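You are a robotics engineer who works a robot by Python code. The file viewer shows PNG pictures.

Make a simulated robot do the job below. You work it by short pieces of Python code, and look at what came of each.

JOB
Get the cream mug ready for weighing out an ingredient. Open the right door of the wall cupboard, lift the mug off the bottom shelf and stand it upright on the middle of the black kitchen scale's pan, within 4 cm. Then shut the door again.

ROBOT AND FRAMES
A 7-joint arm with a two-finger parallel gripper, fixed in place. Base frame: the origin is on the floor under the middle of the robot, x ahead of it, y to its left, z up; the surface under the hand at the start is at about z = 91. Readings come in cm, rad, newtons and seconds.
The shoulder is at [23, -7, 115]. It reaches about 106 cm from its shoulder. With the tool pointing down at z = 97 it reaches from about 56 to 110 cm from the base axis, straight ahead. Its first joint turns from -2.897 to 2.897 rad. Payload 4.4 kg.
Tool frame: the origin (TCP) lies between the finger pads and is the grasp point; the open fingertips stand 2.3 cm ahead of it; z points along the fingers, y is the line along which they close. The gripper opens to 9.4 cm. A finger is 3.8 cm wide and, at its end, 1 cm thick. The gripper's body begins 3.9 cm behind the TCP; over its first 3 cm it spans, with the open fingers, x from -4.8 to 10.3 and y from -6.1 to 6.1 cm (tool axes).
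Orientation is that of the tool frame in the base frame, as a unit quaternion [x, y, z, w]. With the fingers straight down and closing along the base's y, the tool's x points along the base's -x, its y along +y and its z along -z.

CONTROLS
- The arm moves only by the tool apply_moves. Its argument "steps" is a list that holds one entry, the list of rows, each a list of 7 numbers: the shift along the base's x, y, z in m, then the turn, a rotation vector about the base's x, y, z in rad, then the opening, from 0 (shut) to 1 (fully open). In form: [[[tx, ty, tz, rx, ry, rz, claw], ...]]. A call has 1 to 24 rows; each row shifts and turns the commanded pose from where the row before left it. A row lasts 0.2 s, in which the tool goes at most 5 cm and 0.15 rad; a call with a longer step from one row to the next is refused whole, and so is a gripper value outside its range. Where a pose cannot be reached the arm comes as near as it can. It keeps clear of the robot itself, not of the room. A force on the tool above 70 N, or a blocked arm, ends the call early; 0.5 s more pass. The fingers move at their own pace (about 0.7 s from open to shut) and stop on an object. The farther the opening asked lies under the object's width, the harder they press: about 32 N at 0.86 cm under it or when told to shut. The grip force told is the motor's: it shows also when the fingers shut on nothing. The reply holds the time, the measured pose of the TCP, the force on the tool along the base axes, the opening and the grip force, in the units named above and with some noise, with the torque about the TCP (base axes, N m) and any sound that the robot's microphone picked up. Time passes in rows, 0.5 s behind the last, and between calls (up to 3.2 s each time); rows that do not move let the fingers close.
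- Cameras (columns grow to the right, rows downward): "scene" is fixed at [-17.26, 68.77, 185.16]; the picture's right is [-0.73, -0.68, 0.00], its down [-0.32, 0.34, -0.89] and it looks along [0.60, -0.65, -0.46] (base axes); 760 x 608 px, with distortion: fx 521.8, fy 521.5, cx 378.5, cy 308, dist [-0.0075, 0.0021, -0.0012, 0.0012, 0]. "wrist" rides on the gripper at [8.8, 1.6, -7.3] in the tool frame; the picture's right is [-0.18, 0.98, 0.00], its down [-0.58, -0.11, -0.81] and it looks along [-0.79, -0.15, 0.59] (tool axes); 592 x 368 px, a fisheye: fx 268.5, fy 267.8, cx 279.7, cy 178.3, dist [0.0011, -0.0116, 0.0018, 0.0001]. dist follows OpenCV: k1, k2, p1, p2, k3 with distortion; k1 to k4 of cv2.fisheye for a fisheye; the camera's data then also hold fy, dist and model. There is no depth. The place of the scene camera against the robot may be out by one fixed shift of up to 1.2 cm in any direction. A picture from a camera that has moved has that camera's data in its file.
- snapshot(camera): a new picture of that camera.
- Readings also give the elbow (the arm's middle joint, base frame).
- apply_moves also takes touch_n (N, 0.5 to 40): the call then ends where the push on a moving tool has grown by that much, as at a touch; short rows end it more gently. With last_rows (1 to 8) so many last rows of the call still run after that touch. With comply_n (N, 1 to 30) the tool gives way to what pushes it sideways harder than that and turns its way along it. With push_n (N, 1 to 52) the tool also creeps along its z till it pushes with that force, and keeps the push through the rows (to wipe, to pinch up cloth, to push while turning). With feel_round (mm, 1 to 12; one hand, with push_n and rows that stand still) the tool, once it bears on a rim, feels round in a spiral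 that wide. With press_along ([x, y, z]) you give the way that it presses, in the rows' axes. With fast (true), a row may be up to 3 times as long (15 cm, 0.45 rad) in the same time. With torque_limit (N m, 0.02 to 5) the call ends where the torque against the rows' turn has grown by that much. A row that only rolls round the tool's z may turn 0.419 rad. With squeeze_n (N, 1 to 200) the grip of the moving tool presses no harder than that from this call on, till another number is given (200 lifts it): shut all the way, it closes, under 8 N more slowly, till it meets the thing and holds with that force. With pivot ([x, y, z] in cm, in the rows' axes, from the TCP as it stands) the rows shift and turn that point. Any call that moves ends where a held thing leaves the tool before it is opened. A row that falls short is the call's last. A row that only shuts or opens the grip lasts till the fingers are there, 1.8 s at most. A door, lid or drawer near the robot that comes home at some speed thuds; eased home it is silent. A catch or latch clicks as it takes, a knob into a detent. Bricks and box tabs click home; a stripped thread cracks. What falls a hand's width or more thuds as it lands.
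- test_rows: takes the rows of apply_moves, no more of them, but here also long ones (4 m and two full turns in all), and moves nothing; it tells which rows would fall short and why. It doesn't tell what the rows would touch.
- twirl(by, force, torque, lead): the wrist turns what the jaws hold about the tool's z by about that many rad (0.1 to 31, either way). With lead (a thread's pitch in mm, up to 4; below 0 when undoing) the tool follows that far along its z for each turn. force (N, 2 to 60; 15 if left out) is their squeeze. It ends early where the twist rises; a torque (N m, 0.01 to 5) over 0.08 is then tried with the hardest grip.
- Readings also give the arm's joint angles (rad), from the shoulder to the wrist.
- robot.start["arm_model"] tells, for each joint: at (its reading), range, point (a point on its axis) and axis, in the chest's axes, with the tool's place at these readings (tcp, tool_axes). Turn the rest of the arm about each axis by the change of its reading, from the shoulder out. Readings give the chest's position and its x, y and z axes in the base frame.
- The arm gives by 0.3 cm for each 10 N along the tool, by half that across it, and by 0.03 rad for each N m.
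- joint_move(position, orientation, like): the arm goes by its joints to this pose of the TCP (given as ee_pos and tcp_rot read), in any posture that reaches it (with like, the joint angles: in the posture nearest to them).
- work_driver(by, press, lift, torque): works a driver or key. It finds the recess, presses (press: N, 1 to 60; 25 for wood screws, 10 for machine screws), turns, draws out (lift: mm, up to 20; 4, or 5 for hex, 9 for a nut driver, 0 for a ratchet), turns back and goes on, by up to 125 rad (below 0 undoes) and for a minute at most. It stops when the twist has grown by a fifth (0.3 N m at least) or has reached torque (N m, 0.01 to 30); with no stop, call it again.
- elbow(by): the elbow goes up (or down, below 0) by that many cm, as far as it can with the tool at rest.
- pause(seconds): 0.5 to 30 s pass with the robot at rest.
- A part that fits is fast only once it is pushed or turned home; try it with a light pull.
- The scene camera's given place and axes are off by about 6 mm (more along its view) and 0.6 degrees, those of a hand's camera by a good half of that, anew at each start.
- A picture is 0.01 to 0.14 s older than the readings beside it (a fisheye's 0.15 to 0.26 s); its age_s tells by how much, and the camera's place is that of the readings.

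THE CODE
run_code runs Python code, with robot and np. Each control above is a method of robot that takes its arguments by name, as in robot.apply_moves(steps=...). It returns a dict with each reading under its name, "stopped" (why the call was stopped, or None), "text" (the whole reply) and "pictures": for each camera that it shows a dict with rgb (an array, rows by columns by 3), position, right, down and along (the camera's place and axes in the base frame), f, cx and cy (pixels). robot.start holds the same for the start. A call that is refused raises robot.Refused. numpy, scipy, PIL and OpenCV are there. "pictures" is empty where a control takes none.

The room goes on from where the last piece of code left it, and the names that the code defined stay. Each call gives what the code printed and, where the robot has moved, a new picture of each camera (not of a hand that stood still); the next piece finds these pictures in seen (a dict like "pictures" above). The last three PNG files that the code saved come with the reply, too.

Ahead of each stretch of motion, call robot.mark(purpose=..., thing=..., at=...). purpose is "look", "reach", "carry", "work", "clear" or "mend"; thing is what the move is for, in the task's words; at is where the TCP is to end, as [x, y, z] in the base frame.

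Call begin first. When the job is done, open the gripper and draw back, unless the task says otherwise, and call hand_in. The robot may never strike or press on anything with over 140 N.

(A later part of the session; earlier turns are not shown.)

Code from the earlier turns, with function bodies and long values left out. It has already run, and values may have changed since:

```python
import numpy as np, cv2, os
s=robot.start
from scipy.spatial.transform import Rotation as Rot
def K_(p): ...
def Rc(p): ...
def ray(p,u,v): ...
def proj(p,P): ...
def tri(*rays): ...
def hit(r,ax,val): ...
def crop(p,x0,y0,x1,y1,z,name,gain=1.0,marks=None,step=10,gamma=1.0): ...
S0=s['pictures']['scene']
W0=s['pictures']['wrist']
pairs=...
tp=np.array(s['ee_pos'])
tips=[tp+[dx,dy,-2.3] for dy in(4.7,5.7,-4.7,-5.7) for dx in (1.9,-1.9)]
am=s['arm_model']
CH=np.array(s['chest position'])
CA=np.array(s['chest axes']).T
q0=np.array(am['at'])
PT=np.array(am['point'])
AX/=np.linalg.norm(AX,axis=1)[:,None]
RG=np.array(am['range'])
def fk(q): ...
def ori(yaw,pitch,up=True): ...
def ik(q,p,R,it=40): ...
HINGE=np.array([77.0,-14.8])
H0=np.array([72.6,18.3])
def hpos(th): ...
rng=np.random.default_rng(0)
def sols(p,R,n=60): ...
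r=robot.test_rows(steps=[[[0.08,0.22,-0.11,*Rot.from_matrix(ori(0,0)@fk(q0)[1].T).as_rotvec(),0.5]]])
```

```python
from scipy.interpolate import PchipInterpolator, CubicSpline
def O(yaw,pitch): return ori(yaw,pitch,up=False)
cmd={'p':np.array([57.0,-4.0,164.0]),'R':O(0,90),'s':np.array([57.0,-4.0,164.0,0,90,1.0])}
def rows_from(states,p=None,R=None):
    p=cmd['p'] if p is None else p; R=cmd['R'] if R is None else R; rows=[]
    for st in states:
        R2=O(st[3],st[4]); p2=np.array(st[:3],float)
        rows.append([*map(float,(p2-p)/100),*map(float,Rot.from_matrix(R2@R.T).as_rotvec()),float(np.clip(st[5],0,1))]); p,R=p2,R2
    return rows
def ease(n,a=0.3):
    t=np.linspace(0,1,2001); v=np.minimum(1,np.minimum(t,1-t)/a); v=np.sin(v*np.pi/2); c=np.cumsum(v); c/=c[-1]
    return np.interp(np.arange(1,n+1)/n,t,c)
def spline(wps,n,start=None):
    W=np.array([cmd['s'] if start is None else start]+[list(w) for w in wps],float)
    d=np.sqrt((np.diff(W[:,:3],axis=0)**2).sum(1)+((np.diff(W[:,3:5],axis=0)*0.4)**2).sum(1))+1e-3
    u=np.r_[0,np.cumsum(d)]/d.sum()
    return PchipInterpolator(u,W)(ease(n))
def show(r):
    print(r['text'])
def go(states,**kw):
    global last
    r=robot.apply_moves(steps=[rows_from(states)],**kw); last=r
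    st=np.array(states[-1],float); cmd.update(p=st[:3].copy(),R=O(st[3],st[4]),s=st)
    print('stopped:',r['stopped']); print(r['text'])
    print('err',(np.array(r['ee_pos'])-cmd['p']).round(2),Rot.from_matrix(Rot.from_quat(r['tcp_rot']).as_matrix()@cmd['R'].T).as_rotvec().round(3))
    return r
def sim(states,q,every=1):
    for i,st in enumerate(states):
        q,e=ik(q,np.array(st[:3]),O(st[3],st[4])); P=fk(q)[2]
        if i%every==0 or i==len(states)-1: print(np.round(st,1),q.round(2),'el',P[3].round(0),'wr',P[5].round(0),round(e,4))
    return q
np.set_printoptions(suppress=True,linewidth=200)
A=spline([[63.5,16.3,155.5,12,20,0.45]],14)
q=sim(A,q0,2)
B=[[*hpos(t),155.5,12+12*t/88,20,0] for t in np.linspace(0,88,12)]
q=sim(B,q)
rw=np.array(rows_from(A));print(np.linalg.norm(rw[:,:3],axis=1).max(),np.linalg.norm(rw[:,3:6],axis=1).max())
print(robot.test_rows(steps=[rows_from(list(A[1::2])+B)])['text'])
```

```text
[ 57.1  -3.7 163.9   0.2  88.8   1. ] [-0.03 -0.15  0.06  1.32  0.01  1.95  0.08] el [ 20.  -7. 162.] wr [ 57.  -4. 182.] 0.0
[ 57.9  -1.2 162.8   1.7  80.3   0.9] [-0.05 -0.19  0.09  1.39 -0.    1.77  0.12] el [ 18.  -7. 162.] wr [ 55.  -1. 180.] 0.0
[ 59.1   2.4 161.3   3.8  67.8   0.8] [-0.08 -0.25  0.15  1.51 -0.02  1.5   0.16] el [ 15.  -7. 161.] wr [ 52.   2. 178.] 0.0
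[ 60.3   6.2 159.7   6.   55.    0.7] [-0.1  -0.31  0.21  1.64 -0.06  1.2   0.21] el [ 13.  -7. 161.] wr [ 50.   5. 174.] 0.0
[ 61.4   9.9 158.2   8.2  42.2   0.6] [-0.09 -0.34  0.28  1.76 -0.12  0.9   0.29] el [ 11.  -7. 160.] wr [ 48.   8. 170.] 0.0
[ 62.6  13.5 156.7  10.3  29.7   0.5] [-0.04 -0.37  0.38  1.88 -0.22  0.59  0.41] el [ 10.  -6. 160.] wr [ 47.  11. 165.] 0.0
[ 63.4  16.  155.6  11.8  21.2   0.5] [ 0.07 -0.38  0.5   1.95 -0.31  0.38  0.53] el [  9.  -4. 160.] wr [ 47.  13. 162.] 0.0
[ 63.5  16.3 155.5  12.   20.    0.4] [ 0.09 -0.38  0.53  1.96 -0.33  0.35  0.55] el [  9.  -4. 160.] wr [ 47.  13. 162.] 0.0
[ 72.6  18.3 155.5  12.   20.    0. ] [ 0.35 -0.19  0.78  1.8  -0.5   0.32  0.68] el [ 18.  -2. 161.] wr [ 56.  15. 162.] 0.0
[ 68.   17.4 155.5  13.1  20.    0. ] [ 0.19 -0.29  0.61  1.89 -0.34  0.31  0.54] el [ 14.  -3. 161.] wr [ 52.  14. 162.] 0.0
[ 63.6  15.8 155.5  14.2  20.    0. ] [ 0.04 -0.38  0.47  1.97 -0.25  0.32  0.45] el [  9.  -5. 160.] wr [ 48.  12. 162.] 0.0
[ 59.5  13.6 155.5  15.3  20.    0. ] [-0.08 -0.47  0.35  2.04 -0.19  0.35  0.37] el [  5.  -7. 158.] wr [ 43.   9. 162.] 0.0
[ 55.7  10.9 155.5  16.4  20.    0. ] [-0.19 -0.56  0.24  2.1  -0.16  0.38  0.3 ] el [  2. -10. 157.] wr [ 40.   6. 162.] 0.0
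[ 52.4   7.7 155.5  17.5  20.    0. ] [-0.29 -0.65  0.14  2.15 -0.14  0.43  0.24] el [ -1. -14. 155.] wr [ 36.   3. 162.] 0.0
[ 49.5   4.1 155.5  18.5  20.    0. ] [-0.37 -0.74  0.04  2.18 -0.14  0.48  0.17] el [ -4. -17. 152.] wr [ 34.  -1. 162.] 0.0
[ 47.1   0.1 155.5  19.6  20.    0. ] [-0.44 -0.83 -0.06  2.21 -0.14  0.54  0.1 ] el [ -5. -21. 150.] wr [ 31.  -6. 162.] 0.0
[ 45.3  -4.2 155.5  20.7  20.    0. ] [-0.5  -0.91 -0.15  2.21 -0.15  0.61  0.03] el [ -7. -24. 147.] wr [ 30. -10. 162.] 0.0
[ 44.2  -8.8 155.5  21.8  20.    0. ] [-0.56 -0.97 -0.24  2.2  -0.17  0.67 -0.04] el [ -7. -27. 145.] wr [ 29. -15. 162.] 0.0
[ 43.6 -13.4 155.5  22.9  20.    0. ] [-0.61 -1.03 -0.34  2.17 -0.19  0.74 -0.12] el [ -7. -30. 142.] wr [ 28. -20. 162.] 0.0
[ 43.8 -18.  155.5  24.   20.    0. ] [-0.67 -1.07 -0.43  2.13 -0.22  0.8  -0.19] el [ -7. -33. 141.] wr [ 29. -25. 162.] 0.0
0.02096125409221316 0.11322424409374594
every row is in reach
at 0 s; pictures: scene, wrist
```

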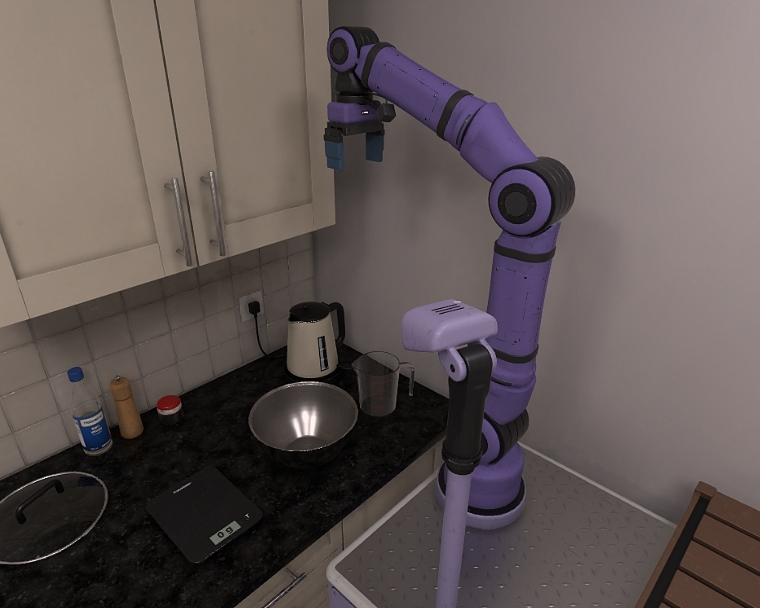

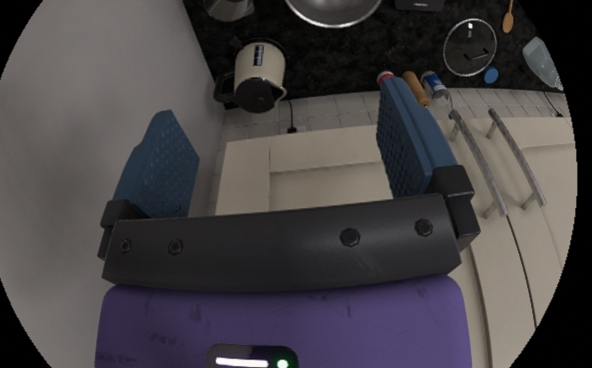

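```python
robot.mark(purpose="reach",thing="handle of the wall cupboard's right door",at=[72.0,18.2,155.5])
r=go(A)
S1=r['pictures'].get('scene');W1=r['pictures'].get('wrist');r1=r
```

```text
stopped: None
t: 3.9
ee_pos: [63.42, 16.37, 155.52]
tcp_rot: [-0.087, 0.815, 0.061, 0.569]
wrist_force: [0.3, -0.6, 0.1]
wrist_torque: [0.0, 0.0, -0.02]
finger_gap: 4.3
finger_force: 0.1
joint angles: [0.093, -0.387, 0.524, 1.958, -0.321, 0.349, 0.545]
elbow: [9.09, -3.64, 159.56]
joints allow a turn about the tool's z of: [3.142, -4.189]
chest position: [23.1, -0.05, 114.89]
chest axes: [[1.0, 0.0, -0.0008], [0.0, 1.0, 0.0], [0.0008, 0.0, 1.0]]
err [-0.08  0.07  0.02] [-0.     0.003  0.004]
at 4 s; pictures: scene, wrist
```

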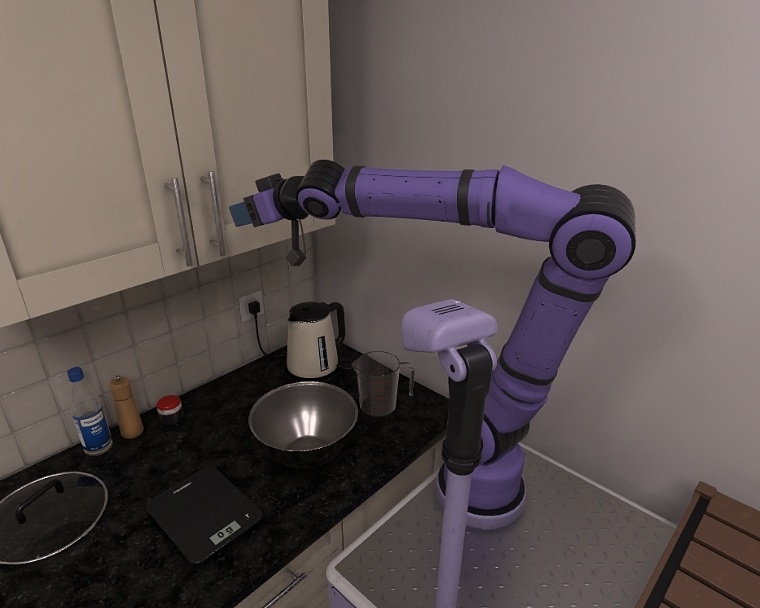

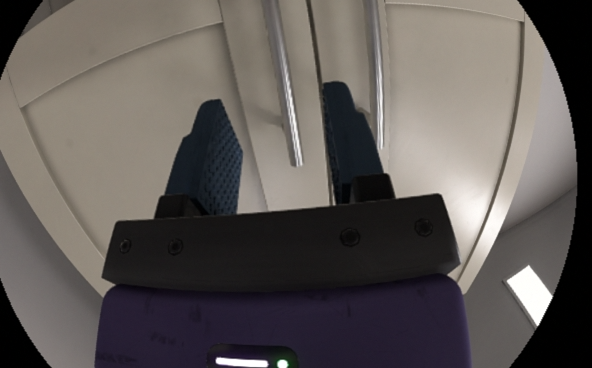

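```python
S1=seen['scene'];W1=seen['wrist']
pts=[[72.65,18.26,162.02],[72.66,25.61,161.98],[76.55,18.26,160.09],[75.82,-8.55,150.08]]
crop(W1,240,0,410,190,6,'a.png',marks=proj(W1,pts))
def toolpts(r,L):
    R=Rot.from_quat(r['tcp_rot']).as_matrix(); return np.array(r['ee_pos'])+np.array(L,float)@R.T
def tipsof(r):
    g=r['finger_gap']/2
    return toolpts(r,[[dx,dy,2.3] for dy in(g,g+1,-g,-g-1) for dx in (1.9,-1.9)])
crop(S1,215,150,345,275,9,'b.png',marks=proj(S1,np.r_[tipsof(r1),toolpts(r1,[[8.8,1.6,-7.3],[0,0,-17.7],[0,0,0]])]),gamma=0.7)
print(proj(S1,tipsof(r1)))
crop(W1,0,40,100,140,8,'c.png',marks=proj(W1,pts))
```

```text
[[240.39816218 230.92007718]
 [232.76746013 211.14761323]
 [236.52693966 232.47334127]
 [228.792479   212.56044882]
 [256.37874106 224.5088633 ]
 [249.16908949 205.31878478]
 [259.94760356 223.07724211]
 [252.83038523 204.01781657]]
at 4 s; pictures: a.png, b.png, c.png
```

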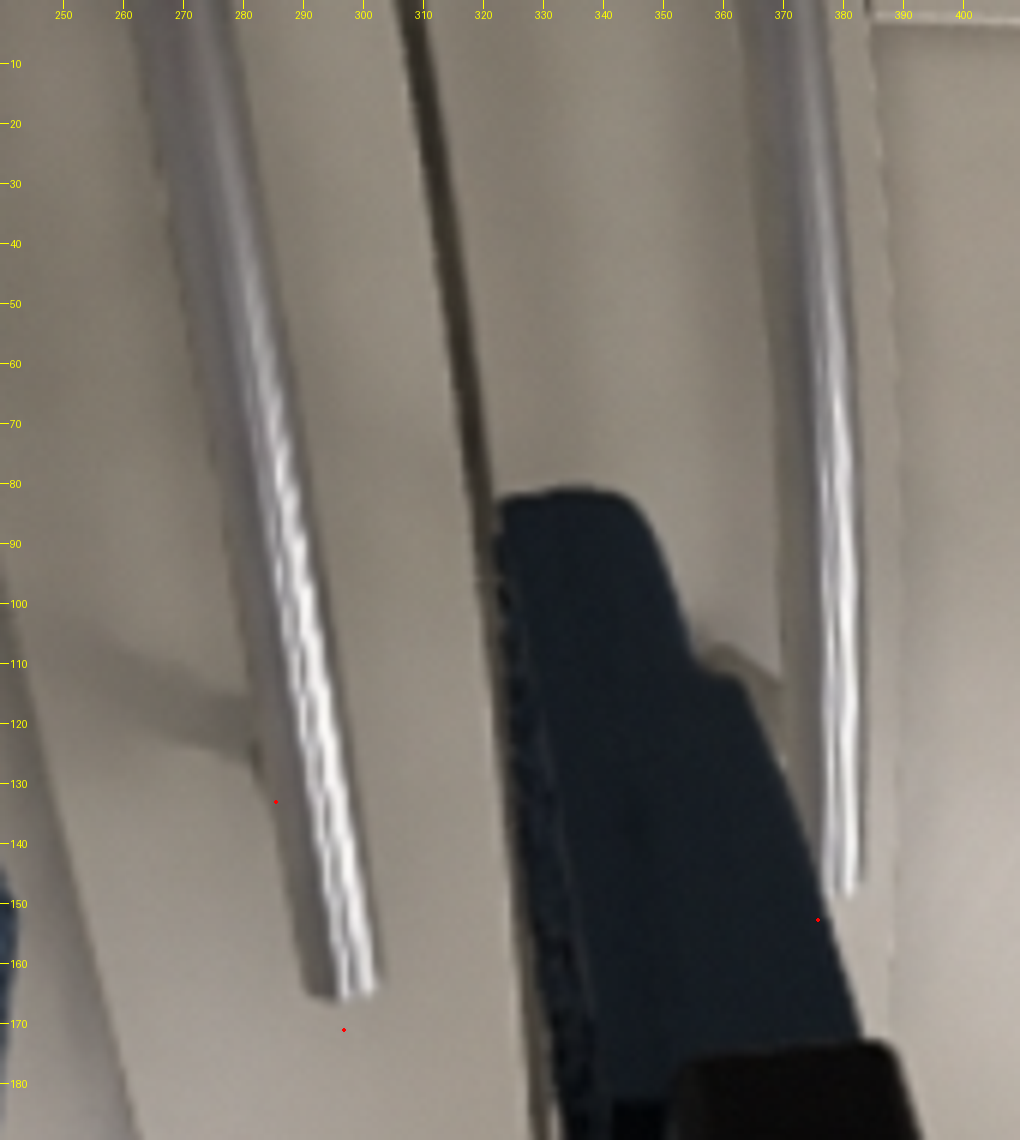

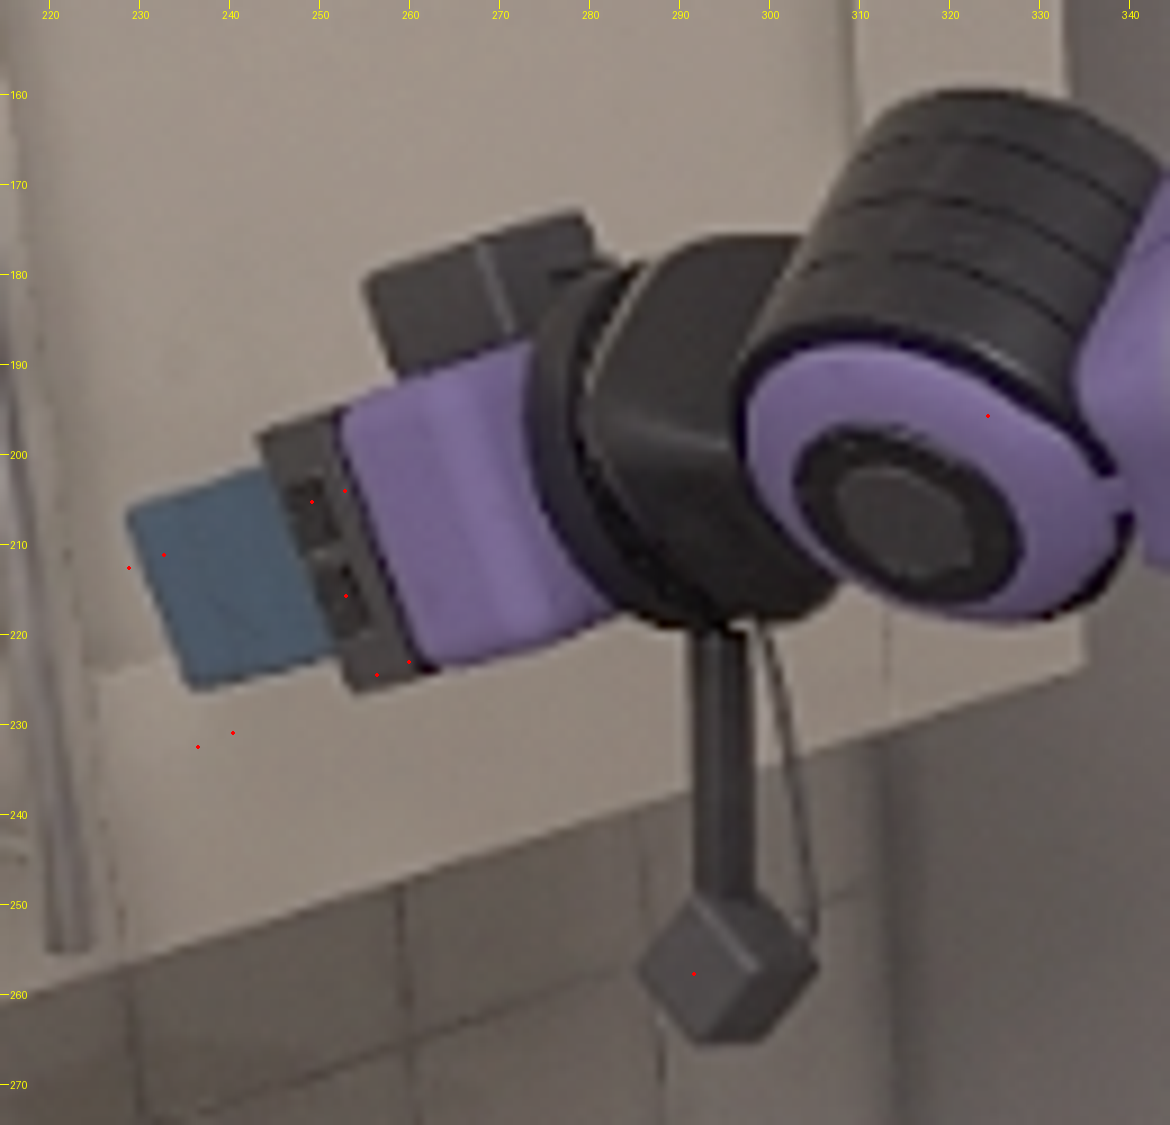

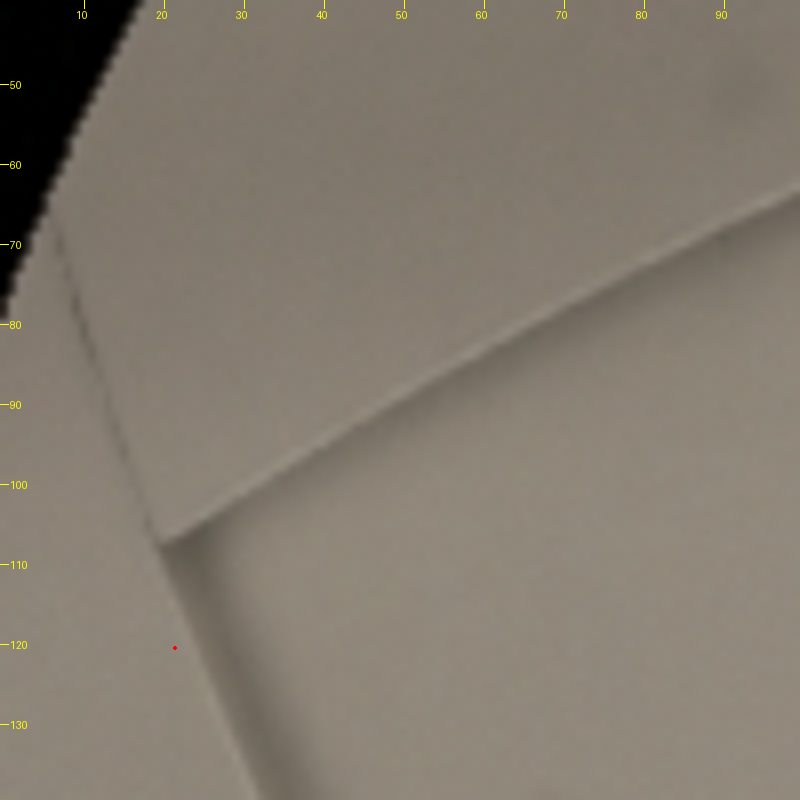

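```python
from scipy.optimize import least_squares
def adj(p,x):
    q=dict(p); R=Rc(p); d=x[:6] if p['model']!='fisheye' else x[6:12]
    R2=R@cv2.Rodrigues(np.array(d[3:6],float))[0]
    q['position']=np.array(p['position'])+R@d[:3]; q['right'],q['down'],q['along']=R2.T
    return q
obs={k:[(S0,a),(W0,b)] for k,(a,b) in pairs.items()}
obs['logo']=[(S0,(181.8,487.3)),(W0,(420.2,4.2))]; obs['mill']=[(S0,(118,377)),(W0,(425,106))]
obs['Rtop'].append((W1,(296.5,162.5))); obs['Ltop'].append((W1,(377.8,146))); obs['inner'].append((W1,(19.3,107.5)))
obs['Linner']=[(S0,(157.7,242.3)),(W1,(384,2.5))]
known=[(S0,tips[2],(326.5,166.8)),(S0,tips[3],(339.8,170.2)),(S0,tips[4],(365.2,159)),(S0,tips[5],(378.5,161.7)),
       (S1,tipsof(r1)[2],(235.6,226.5)),(S1,tipsof(r1)[3],(228,206.2))]
def BA():
    global CX,PTS
    keys=list(obs); X0=np.concatenate([np.zeros(12)]+[tri(*[ray(p,*uv) for p,uv in obs[k]])[0] for k in keys])
    sig=np.r_[[.8,.8,1.0],[.009]*3,[.25]*3,[.005]*3]
    def f(x):
        out=[x[:12]/sig]
        for i,k in enumerate(keys):
            for p,uv in obs[k]: out.append((proj(adj(p,x),x[12+3*i:15+3*i])[0]-uv)/(1.2 if p['model']=='fisheye' else .7))
        for p,P,uv in known: out.append((proj(adj(p,x),P)[0]-uv)/.8)
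        return np.concatenate(out)
    o=least_squares(f,X0); CX=o.x[:12]; C=np.linalg.inv(o.jac.T@o.jac); sd=np.sqrt(np.diag(C))
    PTS={k:o.x[12+3*i:15+3*i] for i,k in enumerate(keys)}
    print(CX.round(3),'rms',np.sqrt(np.mean(o.fun**2)).round(2),'max',abs(o.fun).max().round(2))
    for i,k in enumerate(keys): print(k,PTS[k].round(2),sd[12+3*i:15+3*i].round(2))
BA()
C=lambda p: adj(p,CX)
for z in (90.5,91): print('wall',hit(ray(C(W0),225,109),2,z), hit(ray(C(W0),182,2),2,z),hit(ray(C(S0),447,398),2,z))
print('gap',hit(ray(C(S0),197.7,265.7),0,76))
print('bar',[hit(ray(C(W1),u,v),0,PTS['Rtop'][0]).round(2) for u,v in ((261.5,2),(278.5,2),(276,80),(291.5,80))])
```

```text
[ 0.152  0.452  0.066 -0.005  0.001 -0.008 -0.007  0.046  0.134 -0.     0.001 -0.001] rms 0.22 max 0.85
Rtop [ 72.81  18.38 161.36] [0.16 0.15 0.12]
Rbot [ 72.96  18.44 144.48] [0.26 0.19 0.19]
Ltop [ 72.7   25.78 161.37] [0.16 0.16 0.13]
Lbot [ 72.86  25.82 144.56] [0.27 0.2  0.19]
Rpost_top [ 76.73  18.39 159.4 ] [0.25 0.18 0.16]
Rpost_bot [ 76.64  18.42 146.49] [0.28 0.2  0.19]
Lpost_top [ 76.76  25.79 159.43] [0.26 0.19 0.16]
Lpost_bot [ 76.78  25.86 146.47] [0.29 0.2  0.19]
corner [ 76.77 -16.09 141.84] [0.47 0.38 0.38]
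inner [ 76.85  -9.04 148.84] [0.26 0.26 0.2 ]
logo [73.98 36.4  92.1 ] [0.55 0.34 0.63]
mill [103.17  35.   107.83] [0.73 0.36 0.6 ]
Linner [ 76.75  29.33 149.08] [0.23 0.17 0.14]
wall [108.25767065 -34.84978056  90.5       ] [ 63.42605153 -34.82867215  90.5       ] [ 50.99772478 -34.35995214  90.5       ]
wall [107.88812939 -34.6482013   91.        ] [ 63.33407887 -34.62722358  91.        ] [ 50.63439935 -33.81268415  91.        ]
gap [ 76.          22.50416722 142.43574185]
bar [array([ 72.81,  17.95, 148.39]), array([ 72.81,  19.08, 148.59]), array([ 72.81,  17.91, 154.2 ]), array([ 72.81,  19.03, 154.42])]
at 4 s; pictures: none, as the robot has not moved
```

```python
H0=np.array([72.85,18.45]); HINGE=np.array([77.6,-15.6])
def dstate(th,yaw,pitch=20,z=155,d=0.6,g=0):
    a=np.radians(yaw); return [*(hpos(th)-d*np.array([np.cos(a),np.sin(a)])),z,yaw,pitch,g]
def simq(states,q):
    Q=[]
    for st in states:
        q,e=ik(q,np.array(st[:3]),O(st[3],st[4])); Q.append(q)
        if e>1e-3: print('unreach',np.round(st,1),e)
    return np.array(Q)
qn=np.array(last['joint angles'])
for pitch,z in ((20,155),(20,151),(10,151),(30,155)):
  for y0,y1 in ((12,24),(12,12),(20,20),(0,24),(25,15)):
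    ap=spline([dstate(0,y0,pitch,z)],10); q=simq(ap,qn)[-1]
    Q=simq([dstate(t,y0+(y1-y0)*t/85,pitch,z) for t in np.linspace(0,85,35)],q)
    print(pitch,z,y0,y1,fk(q)[2][3].round(0),[fk(Q[i])[2][3].round(0) for i in (24,30,34)],Q[-1].round(2),abs(np.diff(Q,axis=0)).max().round(2))
print()
for q3 in (0.0,0.4,0.8,1.0,1.15,1.25):
    q,e=ik([q3-0.45,-0.2,q3,1.8,-0.4,0.3,0.5],np.array(dstate(0,12)[:3]),O(12,20))
    Q=simq([dstate(t,12+12*t/85) for t in np.linspace(0,85,35)],q)
    print(q.round(2),fk(q)[2][3].round(0),[fk(Q[i])[2][3].round(0) for i in (24,30,34)])
```

```text
20 155 12 24 [ 18.  -2. 161.] [array([ -6., -24., 147.]), array([ -7., -30., 142.]), array([ -7., -33., 140.])] [-0.68 -1.1  -0.41  2.15 -0.25  0.81 -0.14] 0.06
20 155 12 12 [ 18.  -2. 161.] [array([ -8., -19., 148.]), array([-10., -24., 144.]), array([-10., -27., 142.])] [-0.51 -1.05 -0.35  2.18 -0.31  0.74 -0.01] 0.05
20 155 20 20 [ 19.  -5. 162.] [array([ -7., -23., 147.]), array([ -9., -27., 143.]), array([ -9., -30., 141.])] [-0.59 -1.07 -0.4   2.16 -0.22  0.77 -0.15] 0.03
20 155 0 24 [ 17.   4. 160.] [array([ -7., -23., 147.]), array([ -7., -31., 142.]), array([ -6., -35., 139.])] [-0.72 -1.11 -0.4   2.15 -0.31  0.82 -0.09] 0.09
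20 155 25 15 [ 20.  -7. 162.] [array([ -8., -21., 147.]), array([-10., -24., 143.]), array([-10., -26., 142.])] [-0.49 -1.04 -0.37  2.17 -0.21  0.74 -0.13] 0.03
20 151 12 24 [ 17.  -0. 161.] [array([ -7., -26., 146.]), array([ -8., -32., 140.]), array([ -7., -36., 137.])] [-0.73 -1.17 -0.42  2.25 -0.36  0.77 -0.07] 0.09
20 151 12 12 [ 17.  -0. 161.] [array([ -9., -20., 147.]), array([-11., -26., 142.]), array([-10., -29., 139.])] [-0.54 -1.1  -0.37  2.28 -0.4   0.69  0.05] 0.07
20 151 20 20 [ 19.  -5. 162.] [array([ -7., -24., 146.]), array([ -9., -29., 141.]), array([ -9., -32., 138.])] [-0.63 -1.13 -0.41  2.26 -0.31  0.73 -0.09] 0.04
20 151 0 24 [ 16.   6. 159.] [array([ -7., -24., 146.]), array([ -7., -32., 140.]), array([ -6., -37., 136.])] [-0.75 -1.18 -0.42  2.25 -0.4   0.78 -0.02] 0.09
20 151 25 15 [ 20.  -7. 162.] [array([ -8., -22., 146.]), array([-10., -26., 142.]), array([-11., -28., 140.])] [-0.52 -1.09 -0.39  2.28 -0.28  0.69 -0.09] 0.03
10 151 12 24 [ 15.   6. 159.] [array([ -7., -28., 144.]), array([ -6., -37., 137.]), array([ -4., -41., 132.])] [-0.86 -1.28 -0.4   2.32 -0.61  0.65  0.17] 0.08
10 151 12 12 [ 15.   6. 159.] [array([-10., -21., 145.]), array([-11., -28., 139.]), array([-10., -32., 136.])] [-0.61 -1.18 -0.37  2.36 -0.61  0.54  0.24] 0.07
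10 151 20 20 [ 17.  -0. 161.] [array([ -7., -28., 144.]), array([ -7., -35., 137.]), array([ -7., -38., 133.])] [-0.78 -1.25 -0.39  2.33 -0.62  0.62  0.19] 0.08
10 151 0 24 [ 14.  14. 156.] [array([ -8., -25., 145.]), array([ -7., -36., 137.]), array([ -5., -41., 132.])] [-0.85 -1.28 -0.4   2.32 -0.6   0.65  0.15] 0.07
10 151 25 15 [ 19.  -5. 162.] [array([ -8., -25., 145.]), array([-10., -31., 139.]), array([ -9., -34., 136.])] [-0.65 -1.2  -0.38  2.35 -0.57  0.55  0.18] 0.03
30 155 12 24 [ 21.  -4. 162.] [array([ -6., -20., 149.]), array([ -8., -24., 146.]), array([ -8., -28., 144.])] [-0.54 -0.98 -0.42  2.08 -0.09  0.97 -0.31] 0.05
30 155 12 12 [ 21.  -4. 162.] [array([ -7., -16., 149.]), array([ -9., -20., 146.]), array([ -9., -22., 145.])] [-0.41 -0.96 -0.35  2.11 -0.17  0.9  -0.15] 0.04
30 155 20 20 [ 21.  -6. 162.] [array([ -7., -19., 149.]), array([ -8., -23., 146.]), array([ -8., -25., 145.])] [-0.48 -0.97 -0.4   2.09 -0.09  0.94 -0.28] 0.03
30 155 0 24 [ 21.  -2. 161.] [array([ -7., -19., 149.]), array([ -8., -25., 145.]), array([ -7., -29., 143.])] [-0.58 -1.   -0.42  2.08 -0.13  0.97 -0.26] 0.08
30 155 25 15 [ 21.  -7. 162.] [array([ -7., -18., 149.]), array([ -9., -21., 146.]), array([ -9., -23., 145.])] [-0.41 -0.95 -0.37  2.1  -0.11  0.91 -0.23] 0.03

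[-0.15 -0.14  0.38  1.82 -0.83  0.38  0.95] [ 20.  -6. 162.] [array([ -3., -30., 146.]), array([ -3., -37., 140.]), array([ -2., -40., 137.])]
[ 0.19 -0.17  0.66  1.82 -0.64  0.33  0.81] [ 19.  -4. 161.] [array([ -5., -26., 147.]), array([ -6., -32., 141.]), array([ -6., -36., 139.])]
[ 0.43 -0.22  0.84  1.82 -0.41  0.3   0.61] [ 18.  -1. 161.] [array([ -7., -23., 147.]), array([ -8., -29., 143.]), array([ -8., -32., 140.])]
[ 0.5  -0.24  0.89  1.82 -0.31  0.29  0.52] [ 17.  -0. 161.] [array([ -8., -21., 147.]), array([ -9., -27., 143.]), array([ -8., -31., 141.])]
[ 0.52 -0.24  0.9   1.82 -0.27  0.29  0.49] [ 17.   0. 161.] [array([ -8., -21., 147.]), array([ -9., -27., 143.]), array([ -8., -30., 141.])]
[ 0.53 -0.25  0.9   1.82 -0.26  0.29  0.48] [ 17.   0. 161.] [array([ -8., -21., 147.]), array([ -9., -26., 143.]), array([ -9., -30., 141.])]
at 4 s; pictures: none, as the robot has not moved
```

```python
def swivel(q,st,ang,n=20):
    p=np.array(st[:3]);R=O(st[3],st[4]);q=np.array(q)
    for i in range(n):
        t,Rt,P,A=fk(q); J=np.r_[np.cross(A,(t-P)/100).T,0.3*A.T]; nv=np.linalg.svd(J)[2][-1]
        ax=P[5]-P[1];ax/=np.linalg.norm(ax); tv=np.cross(ax,P[3]-P[1]); ve=np.cross(A[:3],P[3]-P[:3]).T@nv[:3]
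        q,e=ik(q+nv*(ang/n)*(tv@tv)/(ve@tv),p,R)
    return q
def el(q): return fk(q)[2][3].round(1)
PI_=25
yawf=lambda t: np.interp(t,[0,62,90],[18,18,26])
q=simq(spline([dstate(0,18,PI_)],10),qn)[-1]
q=simq([dstate(t,yawf(t),PI_) for t in np.linspace(0,62,25)],q)[-1]; print(q.round(2),el(q),fk(q)[2][5])
for a in (0,-.2,-.4,-.6,-.8):
    q2=swivel(q,dstate(62,18,PI_),a)
    q3=simq([dstate(t,yawf(t),PI_) for t in np.linspace(62,90,12)],q2)[-1]
    e=dstate(90,26,PI_); b=dstate(90,26,PI_,d=9)
    Q=simq(spline([b,[36,-5,155,20,25,1],[55,7,155,13,30,1],[86,8,152,13,35,1]],50,start=e),q3)
    Q2=simq(spline([[68,10,154,15,35,1],[64,28,130,35,35,1],[66,36,100,45,35,1]],40,start=[86,8,152,13,35,1]),Q[-1])
    Q3=simq(spline([[58,28,110,45,35,1],[45,10,148,28,28,1],[36,-8,155,20,25,1],b,e],60,start=[66,36,100,45,35,1]),Q2[-1])
    print(a,el(q2),el(q3),q3.round(2),'| to mug min y',min(el(x)[1] for x in Q),el(Q[-1]),Q[-1].round(2),'scale',Q2[-1].round(2),'back',min(el(x)[1] for x in Q3),el(Q3[-1]))
```

```text
14.4 142.6  31.9  29.6   1. ] 0.018322073498297092
unreach [ 47.1  13.4 144.2  30.8  29.1   1. ] 0.034871389304925705
unreach [ 46.4  12.3 145.7  29.8  28.7   1. ] 0.0514214351562738
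unreach [ 45.7  11.1 147.   28.8  28.3   1. ] 0.0680264833985115
unreach [ 44.9   9.9 148.1  27.9  28.    1. ] 0.08480216111280124
unreach [ 44.    8.5 149.1  27.   27.6   1. ] 0.10326826932644158
unreach [ 42.9   6.9 150.1  25.9  27.2   1. ] 0.12420359750833912
unreach [ 41.8   5.1 151.2  24.8  26.8   1. ] 0.14706110641882503
unreach [ 40.5   3.3 152.1  23.7  26.4   1. ] 0.1710556176704583
unreach [ 39.3   1.3 153.   22.7  26.    1. ] 0.19543622009206651
unreach [ 38.2  -0.8 153.7  21.7  25.6   1. ] 0.21948884807133726
unreach [ 37.3  -2.9 154.3  20.9  25.3   1. ] 0.24254017156728605
unreach [ 36.6  -5.  154.8  20.3  25.1   1. ] 0.2639655387085861
unreach [ 36.1  -7.1 155.   20.   25.    1. ] 0.2832026810438587
unreach [ 35.9  -9.2 155.   20.1  25.    1. ] 0.30100603542045695
unreach [ 35.8 -11.8 155.   20.7  25.    0.9] 0.32251277454583743
unreach [ 35.7 -14.7 155.   21.7  25.    0.7] 0.2054932235257599
unreach [ 35.6 -17.5 155.   22.8  25.    0.5] 0.20157875651480495
unreach [ 35.6 -20.1 155.   23.9  25.    0.3] 0.1662809425070181
unreach [ 35.5 -22.1 155.   24.9  25.    0.2] 0.16565282173590173
unreach [ 35.5 -23.5 155.   25.6  25.    0.1] 0.17950075060878565
unreach [ 35.5 -24.2 155.   26.   25.    0. ] 0.1765330282418656
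unreach [ 35.6 -24.3 155.   26.   25.    0. ] 0.1760885814927792
unreach [ 36.3 -24.  155.   26.   25.    0. ] 0.17146009187460287
unreach [ 37.5 -23.6 155.   26.   25.    0. ] 0.15683160715179464
unreach [ 38.8 -23.1 155.   26.   25.    0. ] 0.14448722949270082
unreach [ 40.  -22.5 155.   26.   25.    0. ] 0.1331091299256996
unreach [ 41.1 -21.9 155.   26.   25.    0. ] 0.12307997713003951
unreach [ 41.9 -21.4 155.   26.   25.    0. ] 0.11617417844036351
unreach [ 42.5 -21.  155.   26.   25.    0. ] 0.11151932576179006
unreach [ 42.9 -20.7 155.   26.   25.    0. ] 0.10911228285981495
unreach [ 43.  -20.6 155.   26.   25.    0. ] 0.10833348838067612
-0.4 [ -9.6  -6.1 148.5] [ -8.7 -16.4 148.1] [-0.22 -0.86 -0.53  2.08  0.38  0.98 -0.85] | to mug min y -16.4 [ 33.  -10.  160.6] [ 0.63  0.16  1.01  1.55 -0.37  0.57  0.28] scale [ 1.87 -0.76  2.57  2.23 -0.27 -0.76  0.54] back -49.4 [  4.5 -44.7 135.8]
unreach [ 55.7  25.3 115.2  44.4  34.7   1. ] 0.0056356308491805115
unreach [ 55.   24.4 117.2  43.8  34.5   1. ] 0.009272123519902666
unreach [ 54.3  23.5 119.3  43.2  34.2   1. ] 0.01084000507249546
unreach [ 53.7  22.7 121.5  42.5  33.9   1. ] 0.010390105214236172
unreach [ 53.   21.9 123.7  41.6  33.6   1. ] 0.00806444278495776
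unreach [ 52.4  21.1 126.   40.7  33.2   1. ] 0.004045957870154673
unreach [ 48.4  15.4 140.8  33.   30.    1. ] 0.0016501683007411738
unreach [ 47.8  14.4 142.6  31.9  29.6   1. ] 0.018288004207257808
unreach [ 47.1  13.4 144.2  30.8  29.1   1. ] 0.03483924287817164
unreach [ 46.4  12.3 145.7  29.8  28.7   1. ] 0.05139086279034447
unreach [ 45.7  11.1 147.   28.8  28.3   1. ] 0.06799709664021575
unreach [ 44.9   9.9 148.1  27.9  28.    1. ] 0.08477322187485599
unreach [ 44.    8.5 149.1  27.   27.6   1. ] 0.10323931987037989
unreach [ 42.9   6.9 150.1  25.9  27.2   1. ] 0.12417451109231234
unreach [ 41.8   5.1 151.2  24.8  26.8   1. ] 0.14703178799628097
unreach [ 40.5   3.3 152.1  23.7  26.4   1. ] 0.17102591821674262
unreach [ 39.3   1.3 153.   22.7  26.    1. ] 0.19540597119538333
unreach [ 38.2  -0.8 153.7  21.7  25.6   1. ] 0.21945787257874474
unreach [ 37.3  -2.9 154.3  20.9  25.3   1. ] 0.24250828536010505
unreach [ 36.6  -5.  154.8  20.3  25.1   1. ] 0.2639325505859003
unreach [ 36.1  -7.1 155.   20.   25.    1. ] 0.2831683939663331
unreach [ 35.9  -9.2 155.   20.1  25.    1. ] 0.3009701537411692
unreach [ 35.8 -11.8 155.   20.7  25.    0.9] 0.32247470642522674
unreach [ 35.7 -14.7 155.   21.7  25.    0.7] 0.22689572873196667
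unreach [ 35.6 -17.5 155.   22.8  25.    0.5] 0.22857950065635588
unreach [ 35.6 -20.1 155.   23.9  25.    0.3] 0.2310724806495751
unreach [ 35.5 -22.1 155.   24.9  25.    0.2] 0.2337930404798268
unreach [ 35.5 -23.5 155.   25.6  25.    0.1] 0.20489797782675756
unreach [ 35.5 -24.2 155.   26.   25.    0. ] 0.20574450866068353
unreach [ 35.6 -24.3 155.   26.   25.    0. ] 0.20495936142155308
unreach [ 36.3 -24.  155.   26.   25.    0. ] 0.19917997275837213
unreach [ 37.5 -23.6 155.   26.   25.    0. ] 0.19038812771160166
unreach [ 38.8 -23.1 155.   26.   25.    0. ] 0.18305955710276223
unreach [ 40.  -22.5 155.   26.   25.    0. ] 0.16851382573079818
unreach [ 41.1 -21.9 155.   26.   25.    0. ] 0.16346650551901762
unreach [ 41.9 -21.4 155.   26.   25.    0. ] 0.15172818725347234
unreach [ 42.5 -21.  155.   26.   25.    0. ] 0.14723845314001166
unreach [ 42.9 -20.7 155.   26.   25.    0. ] 0.14459227285016074
unreach [ 43.  -20.6 155.   26.   25.    0. ] 0.14373026479182255
-0.6 [ -8.4   1.3 148.7] [ -6.5  -8.5 151.2] [ 0.02 -0.76 -0.5   2.08  0.61  1.09 -1.08] | to mug min y -8.4 [ 30.4   3.2 160. ] [ 1.87 -0.23  1.89  1.55  0.53  0.6  -0.38] scale [ 1.87 -0.76  2.56  2.23 -0.27 -0.76  0.54] back -50.2 [  6.2 -46.  134.8]
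unreach [ 55.7  25.3 115.2  44.4  34.7   1. ] 0.0056304195629127045
unreach [ 55.   24.4 117.2  43.8  34.5   1. ] 0.009260062345006188
unreach [ 54.3  23.5 119.3  43.2  34.2   1. ] 0.010821819061112672
unreach [ 53.7  22.7 121.5  42.5  33.9   1. ] 0.010367105683354076
unreach [ 53.   21.9 123.7  41.6  33.6   1. ] 0.008035522460056737
unreach [ 52.4  21.1 126.   40.7  33.2   1. ] 0.0040169411394520614
unreach [ 48.4  15.4 140.8  33.   30.    1. ] 0.0022485656166008994
unreach [ 47.8  14.4 142.6  31.9  29.6   1. ] 0.019002776061668177
unreach [ 47.1  13.4 144.2  30.8  29.1   1. ] 0.03561000699975125
unreach [ 46.4  12.3 145.7  29.8  28.7   1. ] 0.05220719483690934
unreach [ 45.7  11.1 147.   28.8  28.3   1. ] 0.06896247412094722
unreach [ 44.9   9.9 148.1  27.9  28.    1. ] 0.08586922540325381
unreach [ 44.    8.5 149.1  27.   27.6   1. ] 0.10439738681187362
unreach [ 42.9   6.9 150.1  25.9  27.2   1. ] 0.1251155739988643
unreach [ 41.8   5.1 151.2  24.8  26.8   1. ] 0.14761310096235858
unreach [ 40.5   3.3 152.1  23.7  26.4   1. ] 0.17128617642905217
unreach [ 39.3   1.3 153.   22.7  26.    1. ] 0.1953645823390529
unreach [ 38.2  -0.8 153.7  21.7  25.6   1. ] 0.21911943682539584
unreach [ 37.3  -2.9 154.3  20.9  25.3   1. ] 0.2418654870196734
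unreach [ 36.6  -5.  154.8  20.3  25.1   1. ] 0.2629675835499652
unreach [ 36.1  -7.1 155.   20.   25.    1. ] 0.28185318435742135
unreach [ 35.9  -9.2 155.   20.1  25.    1. ] 0.2697586959506179
unreach [ 35.8 -11.8 155.   20.7  25.    0.9] 0.28053095632830416
unreach [ 35.7 -14.7 155.   21.7  25.    0.7] 0.2927777454986419
unreach [ 35.6 -17.5 155.   22.8  25.    0.5] 0.3051881564556212
unreach [ 35.6 -20.1 155.   23.9  25.    0.3] 0.31654938882460787
unreach [ 35.5 -22.1 155.   24.9  25.    0.2] 0.3258409821167802
unreach [ 35.5 -23.5 155.   25.6  25.    0.1] 0.33231697549903655
unreach [ 35.5 -24.2 155.   26.   25.    0. ] 0.335575073354834
unreach [ 35.6 -24.3 155.   26.   25.    0. ] 0.33484331805479234
unreach [ 36.3 -24.  155.   26.   25.    0. ] 0.3274546126633661
unreach [ 37.5 -23.6 155.   26.   25.    0. ] 0.315883428951917
unreach [ 38.8 -23.1 155.   26.   25.    0. ] 0.19532616322902419
unreach [ 40.  -22.5 155.   26.   25.    0. ] 0.18299061297903368
unreach [ 41.1 -21.9 155.   26.   25.    0. ] 0.17496455167068609
unreach [ 41.9 -21.4 155.   26.   25.    0. ] 0.16512444146216157
unreach [ 42.5 -21.  155.   26.   25.    0. ] 0.16734059692937972
unreach [ 42.9 -20.7 155.   26.   25.    0. ] 0.16399693491465192
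unreach [ 43.  -20.6 155.   26.   25.    0. ] 0.15705840402291668
-0.8 [ -5.7   8.2 148.6] [ -2.6  -1.6 153.8] [ 0.28 -0.67 -0.44  2.08  0.78  1.22 -1.26] | to mug min y -1.6 [ 30.8   9.8 157.9] [ 1.78 -0.4   1.61  1.55  0.89  0.72 -0.61] scale [ 0.03  1.03  1.03  2.23  0.47 -0.91 -1.06] back -49.3 [  2.6 -42.4 137.9]
at 4 s; pictures: none, as the robot has not moved
```

```python
def simq(states,q):
    Q=[];bad=0
    for st in states:
        q,e=ik(q,np.array(st[:3]),O(st[3],st[4])); Q.append(q); bad+=e>1e-3
    if bad: print('unreachable rows',bad)
    return np.array(Q)
g=dstate(0,18,PI_,g=0.36)
robot.mark(purpose="reach",thing="handle of the wall cupboard's right door",at=[round(float(v),1) for v in g[:3]])
St=list(spline([g],9))+[dstate(0,18,PI_,g=0)]*3
r=go(St,squeeze_n=22); r2=r
```

```text
stopped: None
t: 7.4
ee_pos: [72.38, 18.1, 154.91]
tcp_rot: [-0.128, 0.834, 0.082, 0.531]
wrist_force: [-0.4, -2.4, 0.6]
mean force: [1.43, -3.43, 0.61]
wrist_torque: [-0.13, 0.1, -0.16]
finger_gap: 1.19
finger_force: 19.8
joint angles: [0.007, -0.154, 0.469, 1.787, -0.288, 0.38, 0.393]
elbow: [19.47, -5.17, 161.82]
joints allow a turn about the tool's z of: [3.491, -3.665]
chest position: [23.13, -0.07, 114.89]
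chest axes: [[1.0, 0.0, -0.001], [0.0, 1.0, 0.0002], [0.001, -0.0002, 1.0]]
err [ 0.1  -0.16 -0.09] [ 0.001  0.001 -0.009]
at 7 s; pictures: scene, wrist
```

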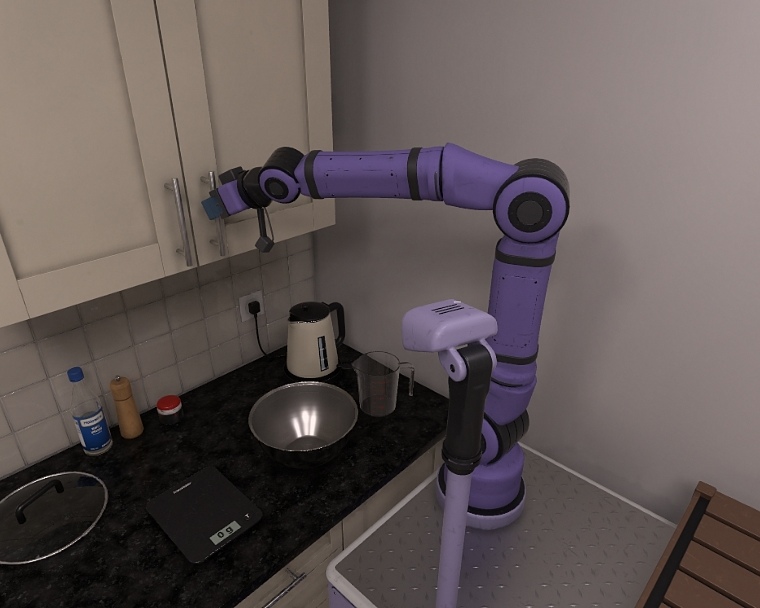

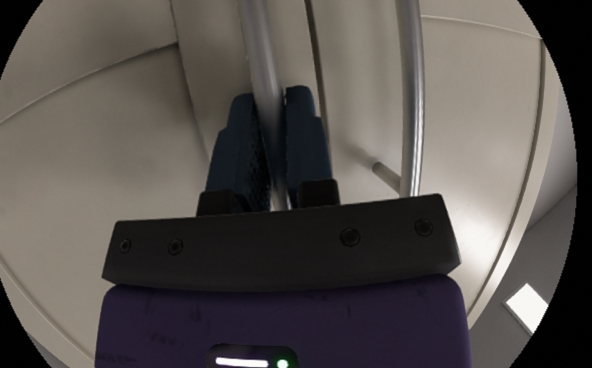

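```python
S2=seen['scene'];W2=seen['wrist']
H0=np.array([72.9,18.28])
robot.mark(purpose="work",thing="right door of the wall cupboard",at=[round(float(v),1) for v in dstate(88,25,PI_)[:3]])
r=go([dstate(t,18,PI_) for t in 30*ease(13,0.4)]); r3=r
```

```text
stopped: None
t: 10.4
ee_pos: [55.65, 11.64, 154.95]
tcp_rot: [-0.135, 0.833, 0.086, 0.53]
wrist_force: [-7.6, 11.4, -0.2]
wrist_torque: [-0.03, 0.01, 0.23]
finger_gap: 1.18
finger_force: 19.8
joint angles: [-0.225, -0.538, 0.22, 2.068, -0.08, 0.475, 0.213]
elbow: [2.69, -10.74, 157.27]
joints allow a turn about the tool's z of: [3.665, -4.014]
chest position: [23.03, 0.01, 115.06]
chest axes: [[1.0, 0.0, -0.0004], [0.0, 1.0, -0.0005], [0.0004, 0.0005, 1.0]]
err [-0.37  0.43 -0.05] [-0.     0.001  0.007]
at 10 s; pictures: scene, wrist
```

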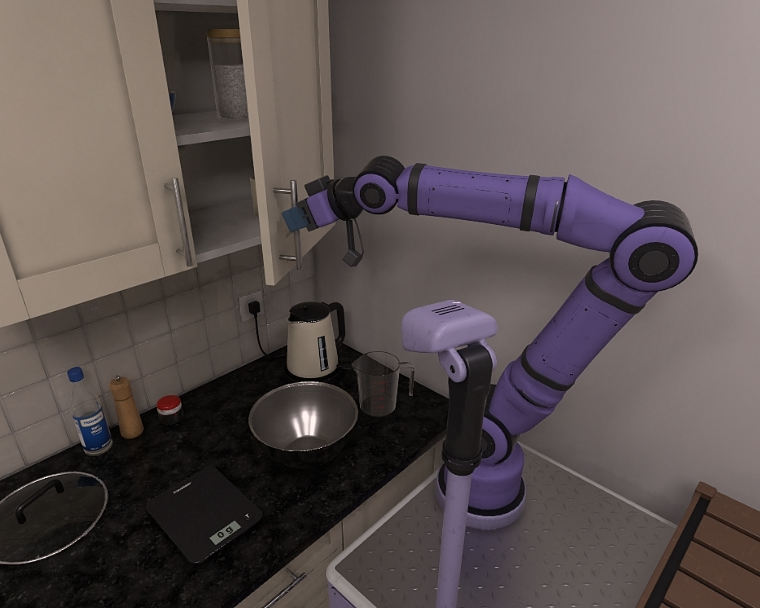

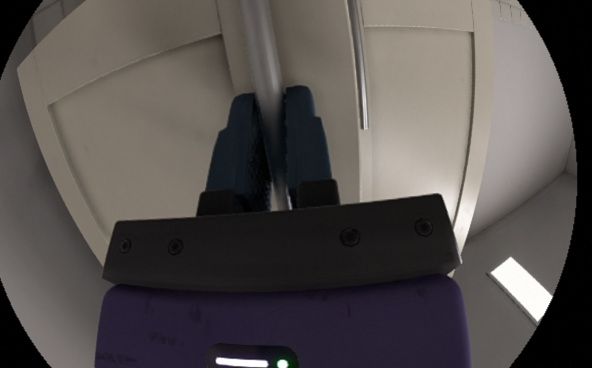

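```python
S3=seen['scene'];W3=seen['wrist']
HINGE=np.array([76.6,-16.05])
def barpos(r,d=0.6):
    z=Rot.from_quat(r['tcp_rot']).as_matrix()[:2,2]; return np.array(r['ee_pos'][:2])+d*z/np.linalg.norm(z)
def dang(r):
    v=barpos(r)-HINGE; v0=H0-HINGE
    return np.degrees((np.arctan2(v[1],v[0])-np.arctan2(v0[1],v0[0])+np.pi)%(2*np.pi)-np.pi), np.linalg.norm(v)-np.linalg.norm(v0)
print(dang(r2),dang(r3))
t0=dang(r3)[0]
r=go([dstate(t,18,PI_) for t in t0+(61-t0)*ease(11,0.35)]); r4=r; print(dang(r4))
```

```text
(np.float64(-0.08624372459404263), np.float64(-0.005094536649721704)) (np.float64(30.01636333552347), np.float64(0.00591792651346168))
stopped: None
t: 13.0
ee_pos: [44.17, -2.76, 154.92]
tcp_rot: [-0.132, 0.833, 0.084, 0.531]
wrist_force: [-1.9, 1.7, 0.0]
wrist_torque: [0.07, 0.12, 0.24]
finger_gap: 1.2
finger_force: 20.1
joint angles: [-0.391, -0.892, -0.072, 2.194, -0.079, 0.702, 0.021]
elbow: [-8.31, -20.01, 147.51]
joints allow a turn about the tool's z of: [4.014, -4.014]
chest position: [23.05, -0.01, 114.97]
chest axes: [[1.0, 0.0, -0.0005], [0.0, 1.0, 0.0003], [0.0005, -0.0003, 1.0]]
err [-0.04  0.07 -0.08] [-0.    -0.001  0.   ]
(np.float64(60.9219533170731), np.float64(0.06313557948801929))
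at 13 s; pictures: scene, wrist
```

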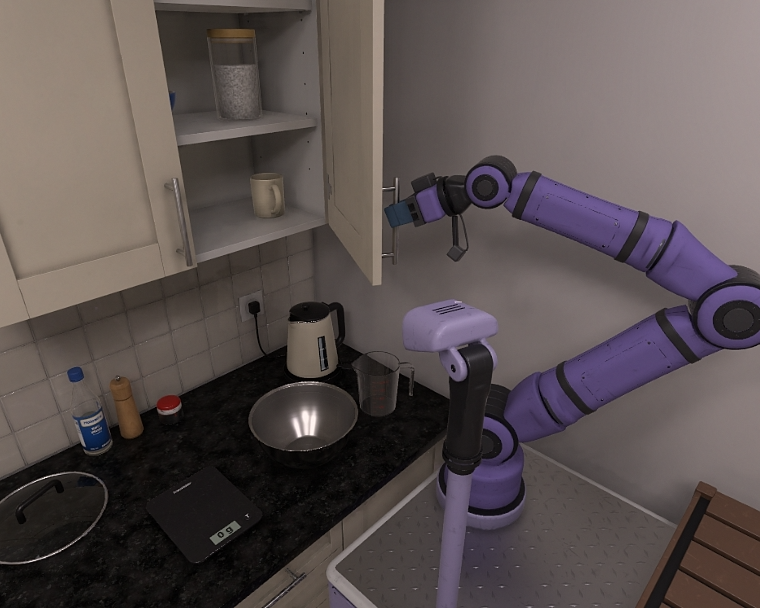

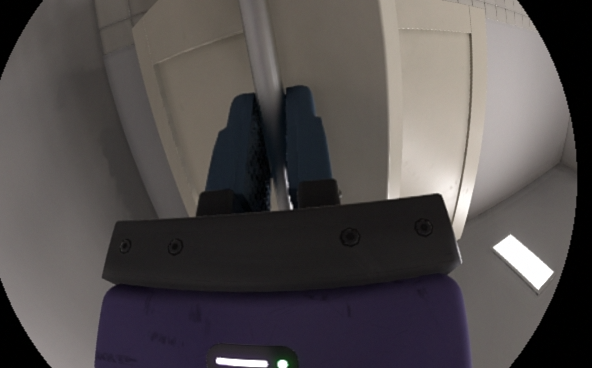

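```python
S4=seen['scene'];W4=seen['wrist']
def stack(cam,n=6):
    ps=[robot.snapshot(camera=cam)['pictures'][cam] for _ in range(n)]
    p=dict(ps[-1]); p['rgb']=np.mean([x['rgb'] for x in ps],0)
    for k in ('position','right','down','along'): p[k]=np.mean([x[k] for x in ps],0)
    return p
crop(S4,235,160,305,230,15,'a.png',gain=1.7,step=5)
crop(S4,160,90,400,300,5,'b.png',gain=1.6)
Sc=C(S4)
print('shelf front top',[hit(ray(Sc,u,v),0,78.7).round(1) for u,v in ((197,255),(325,217),(197,263),(326,224))])
print('upper shelf',[hit(ray(Sc,u,v),0,80).round(1) for u,v in ((178,137),(315,119),(179,145),(315,126))])
```

```text
shelf front top [array([ 78.7,  20.9, 143.6]), array([ 78.7, -14.5, 143.5]), array([ 78.7,  21.2, 141.8]), array([ 78.7, -14.7, 141.6])]
upper shelf [array([ 80. ,  20.2, 166.9]), array([ 80. , -13.8, 166.8]), array([ 80. ,  20.2, 165.5]), array([ 80. , -13.7, 165.3])]
at 13 s; pictures: a.png, b.png
```

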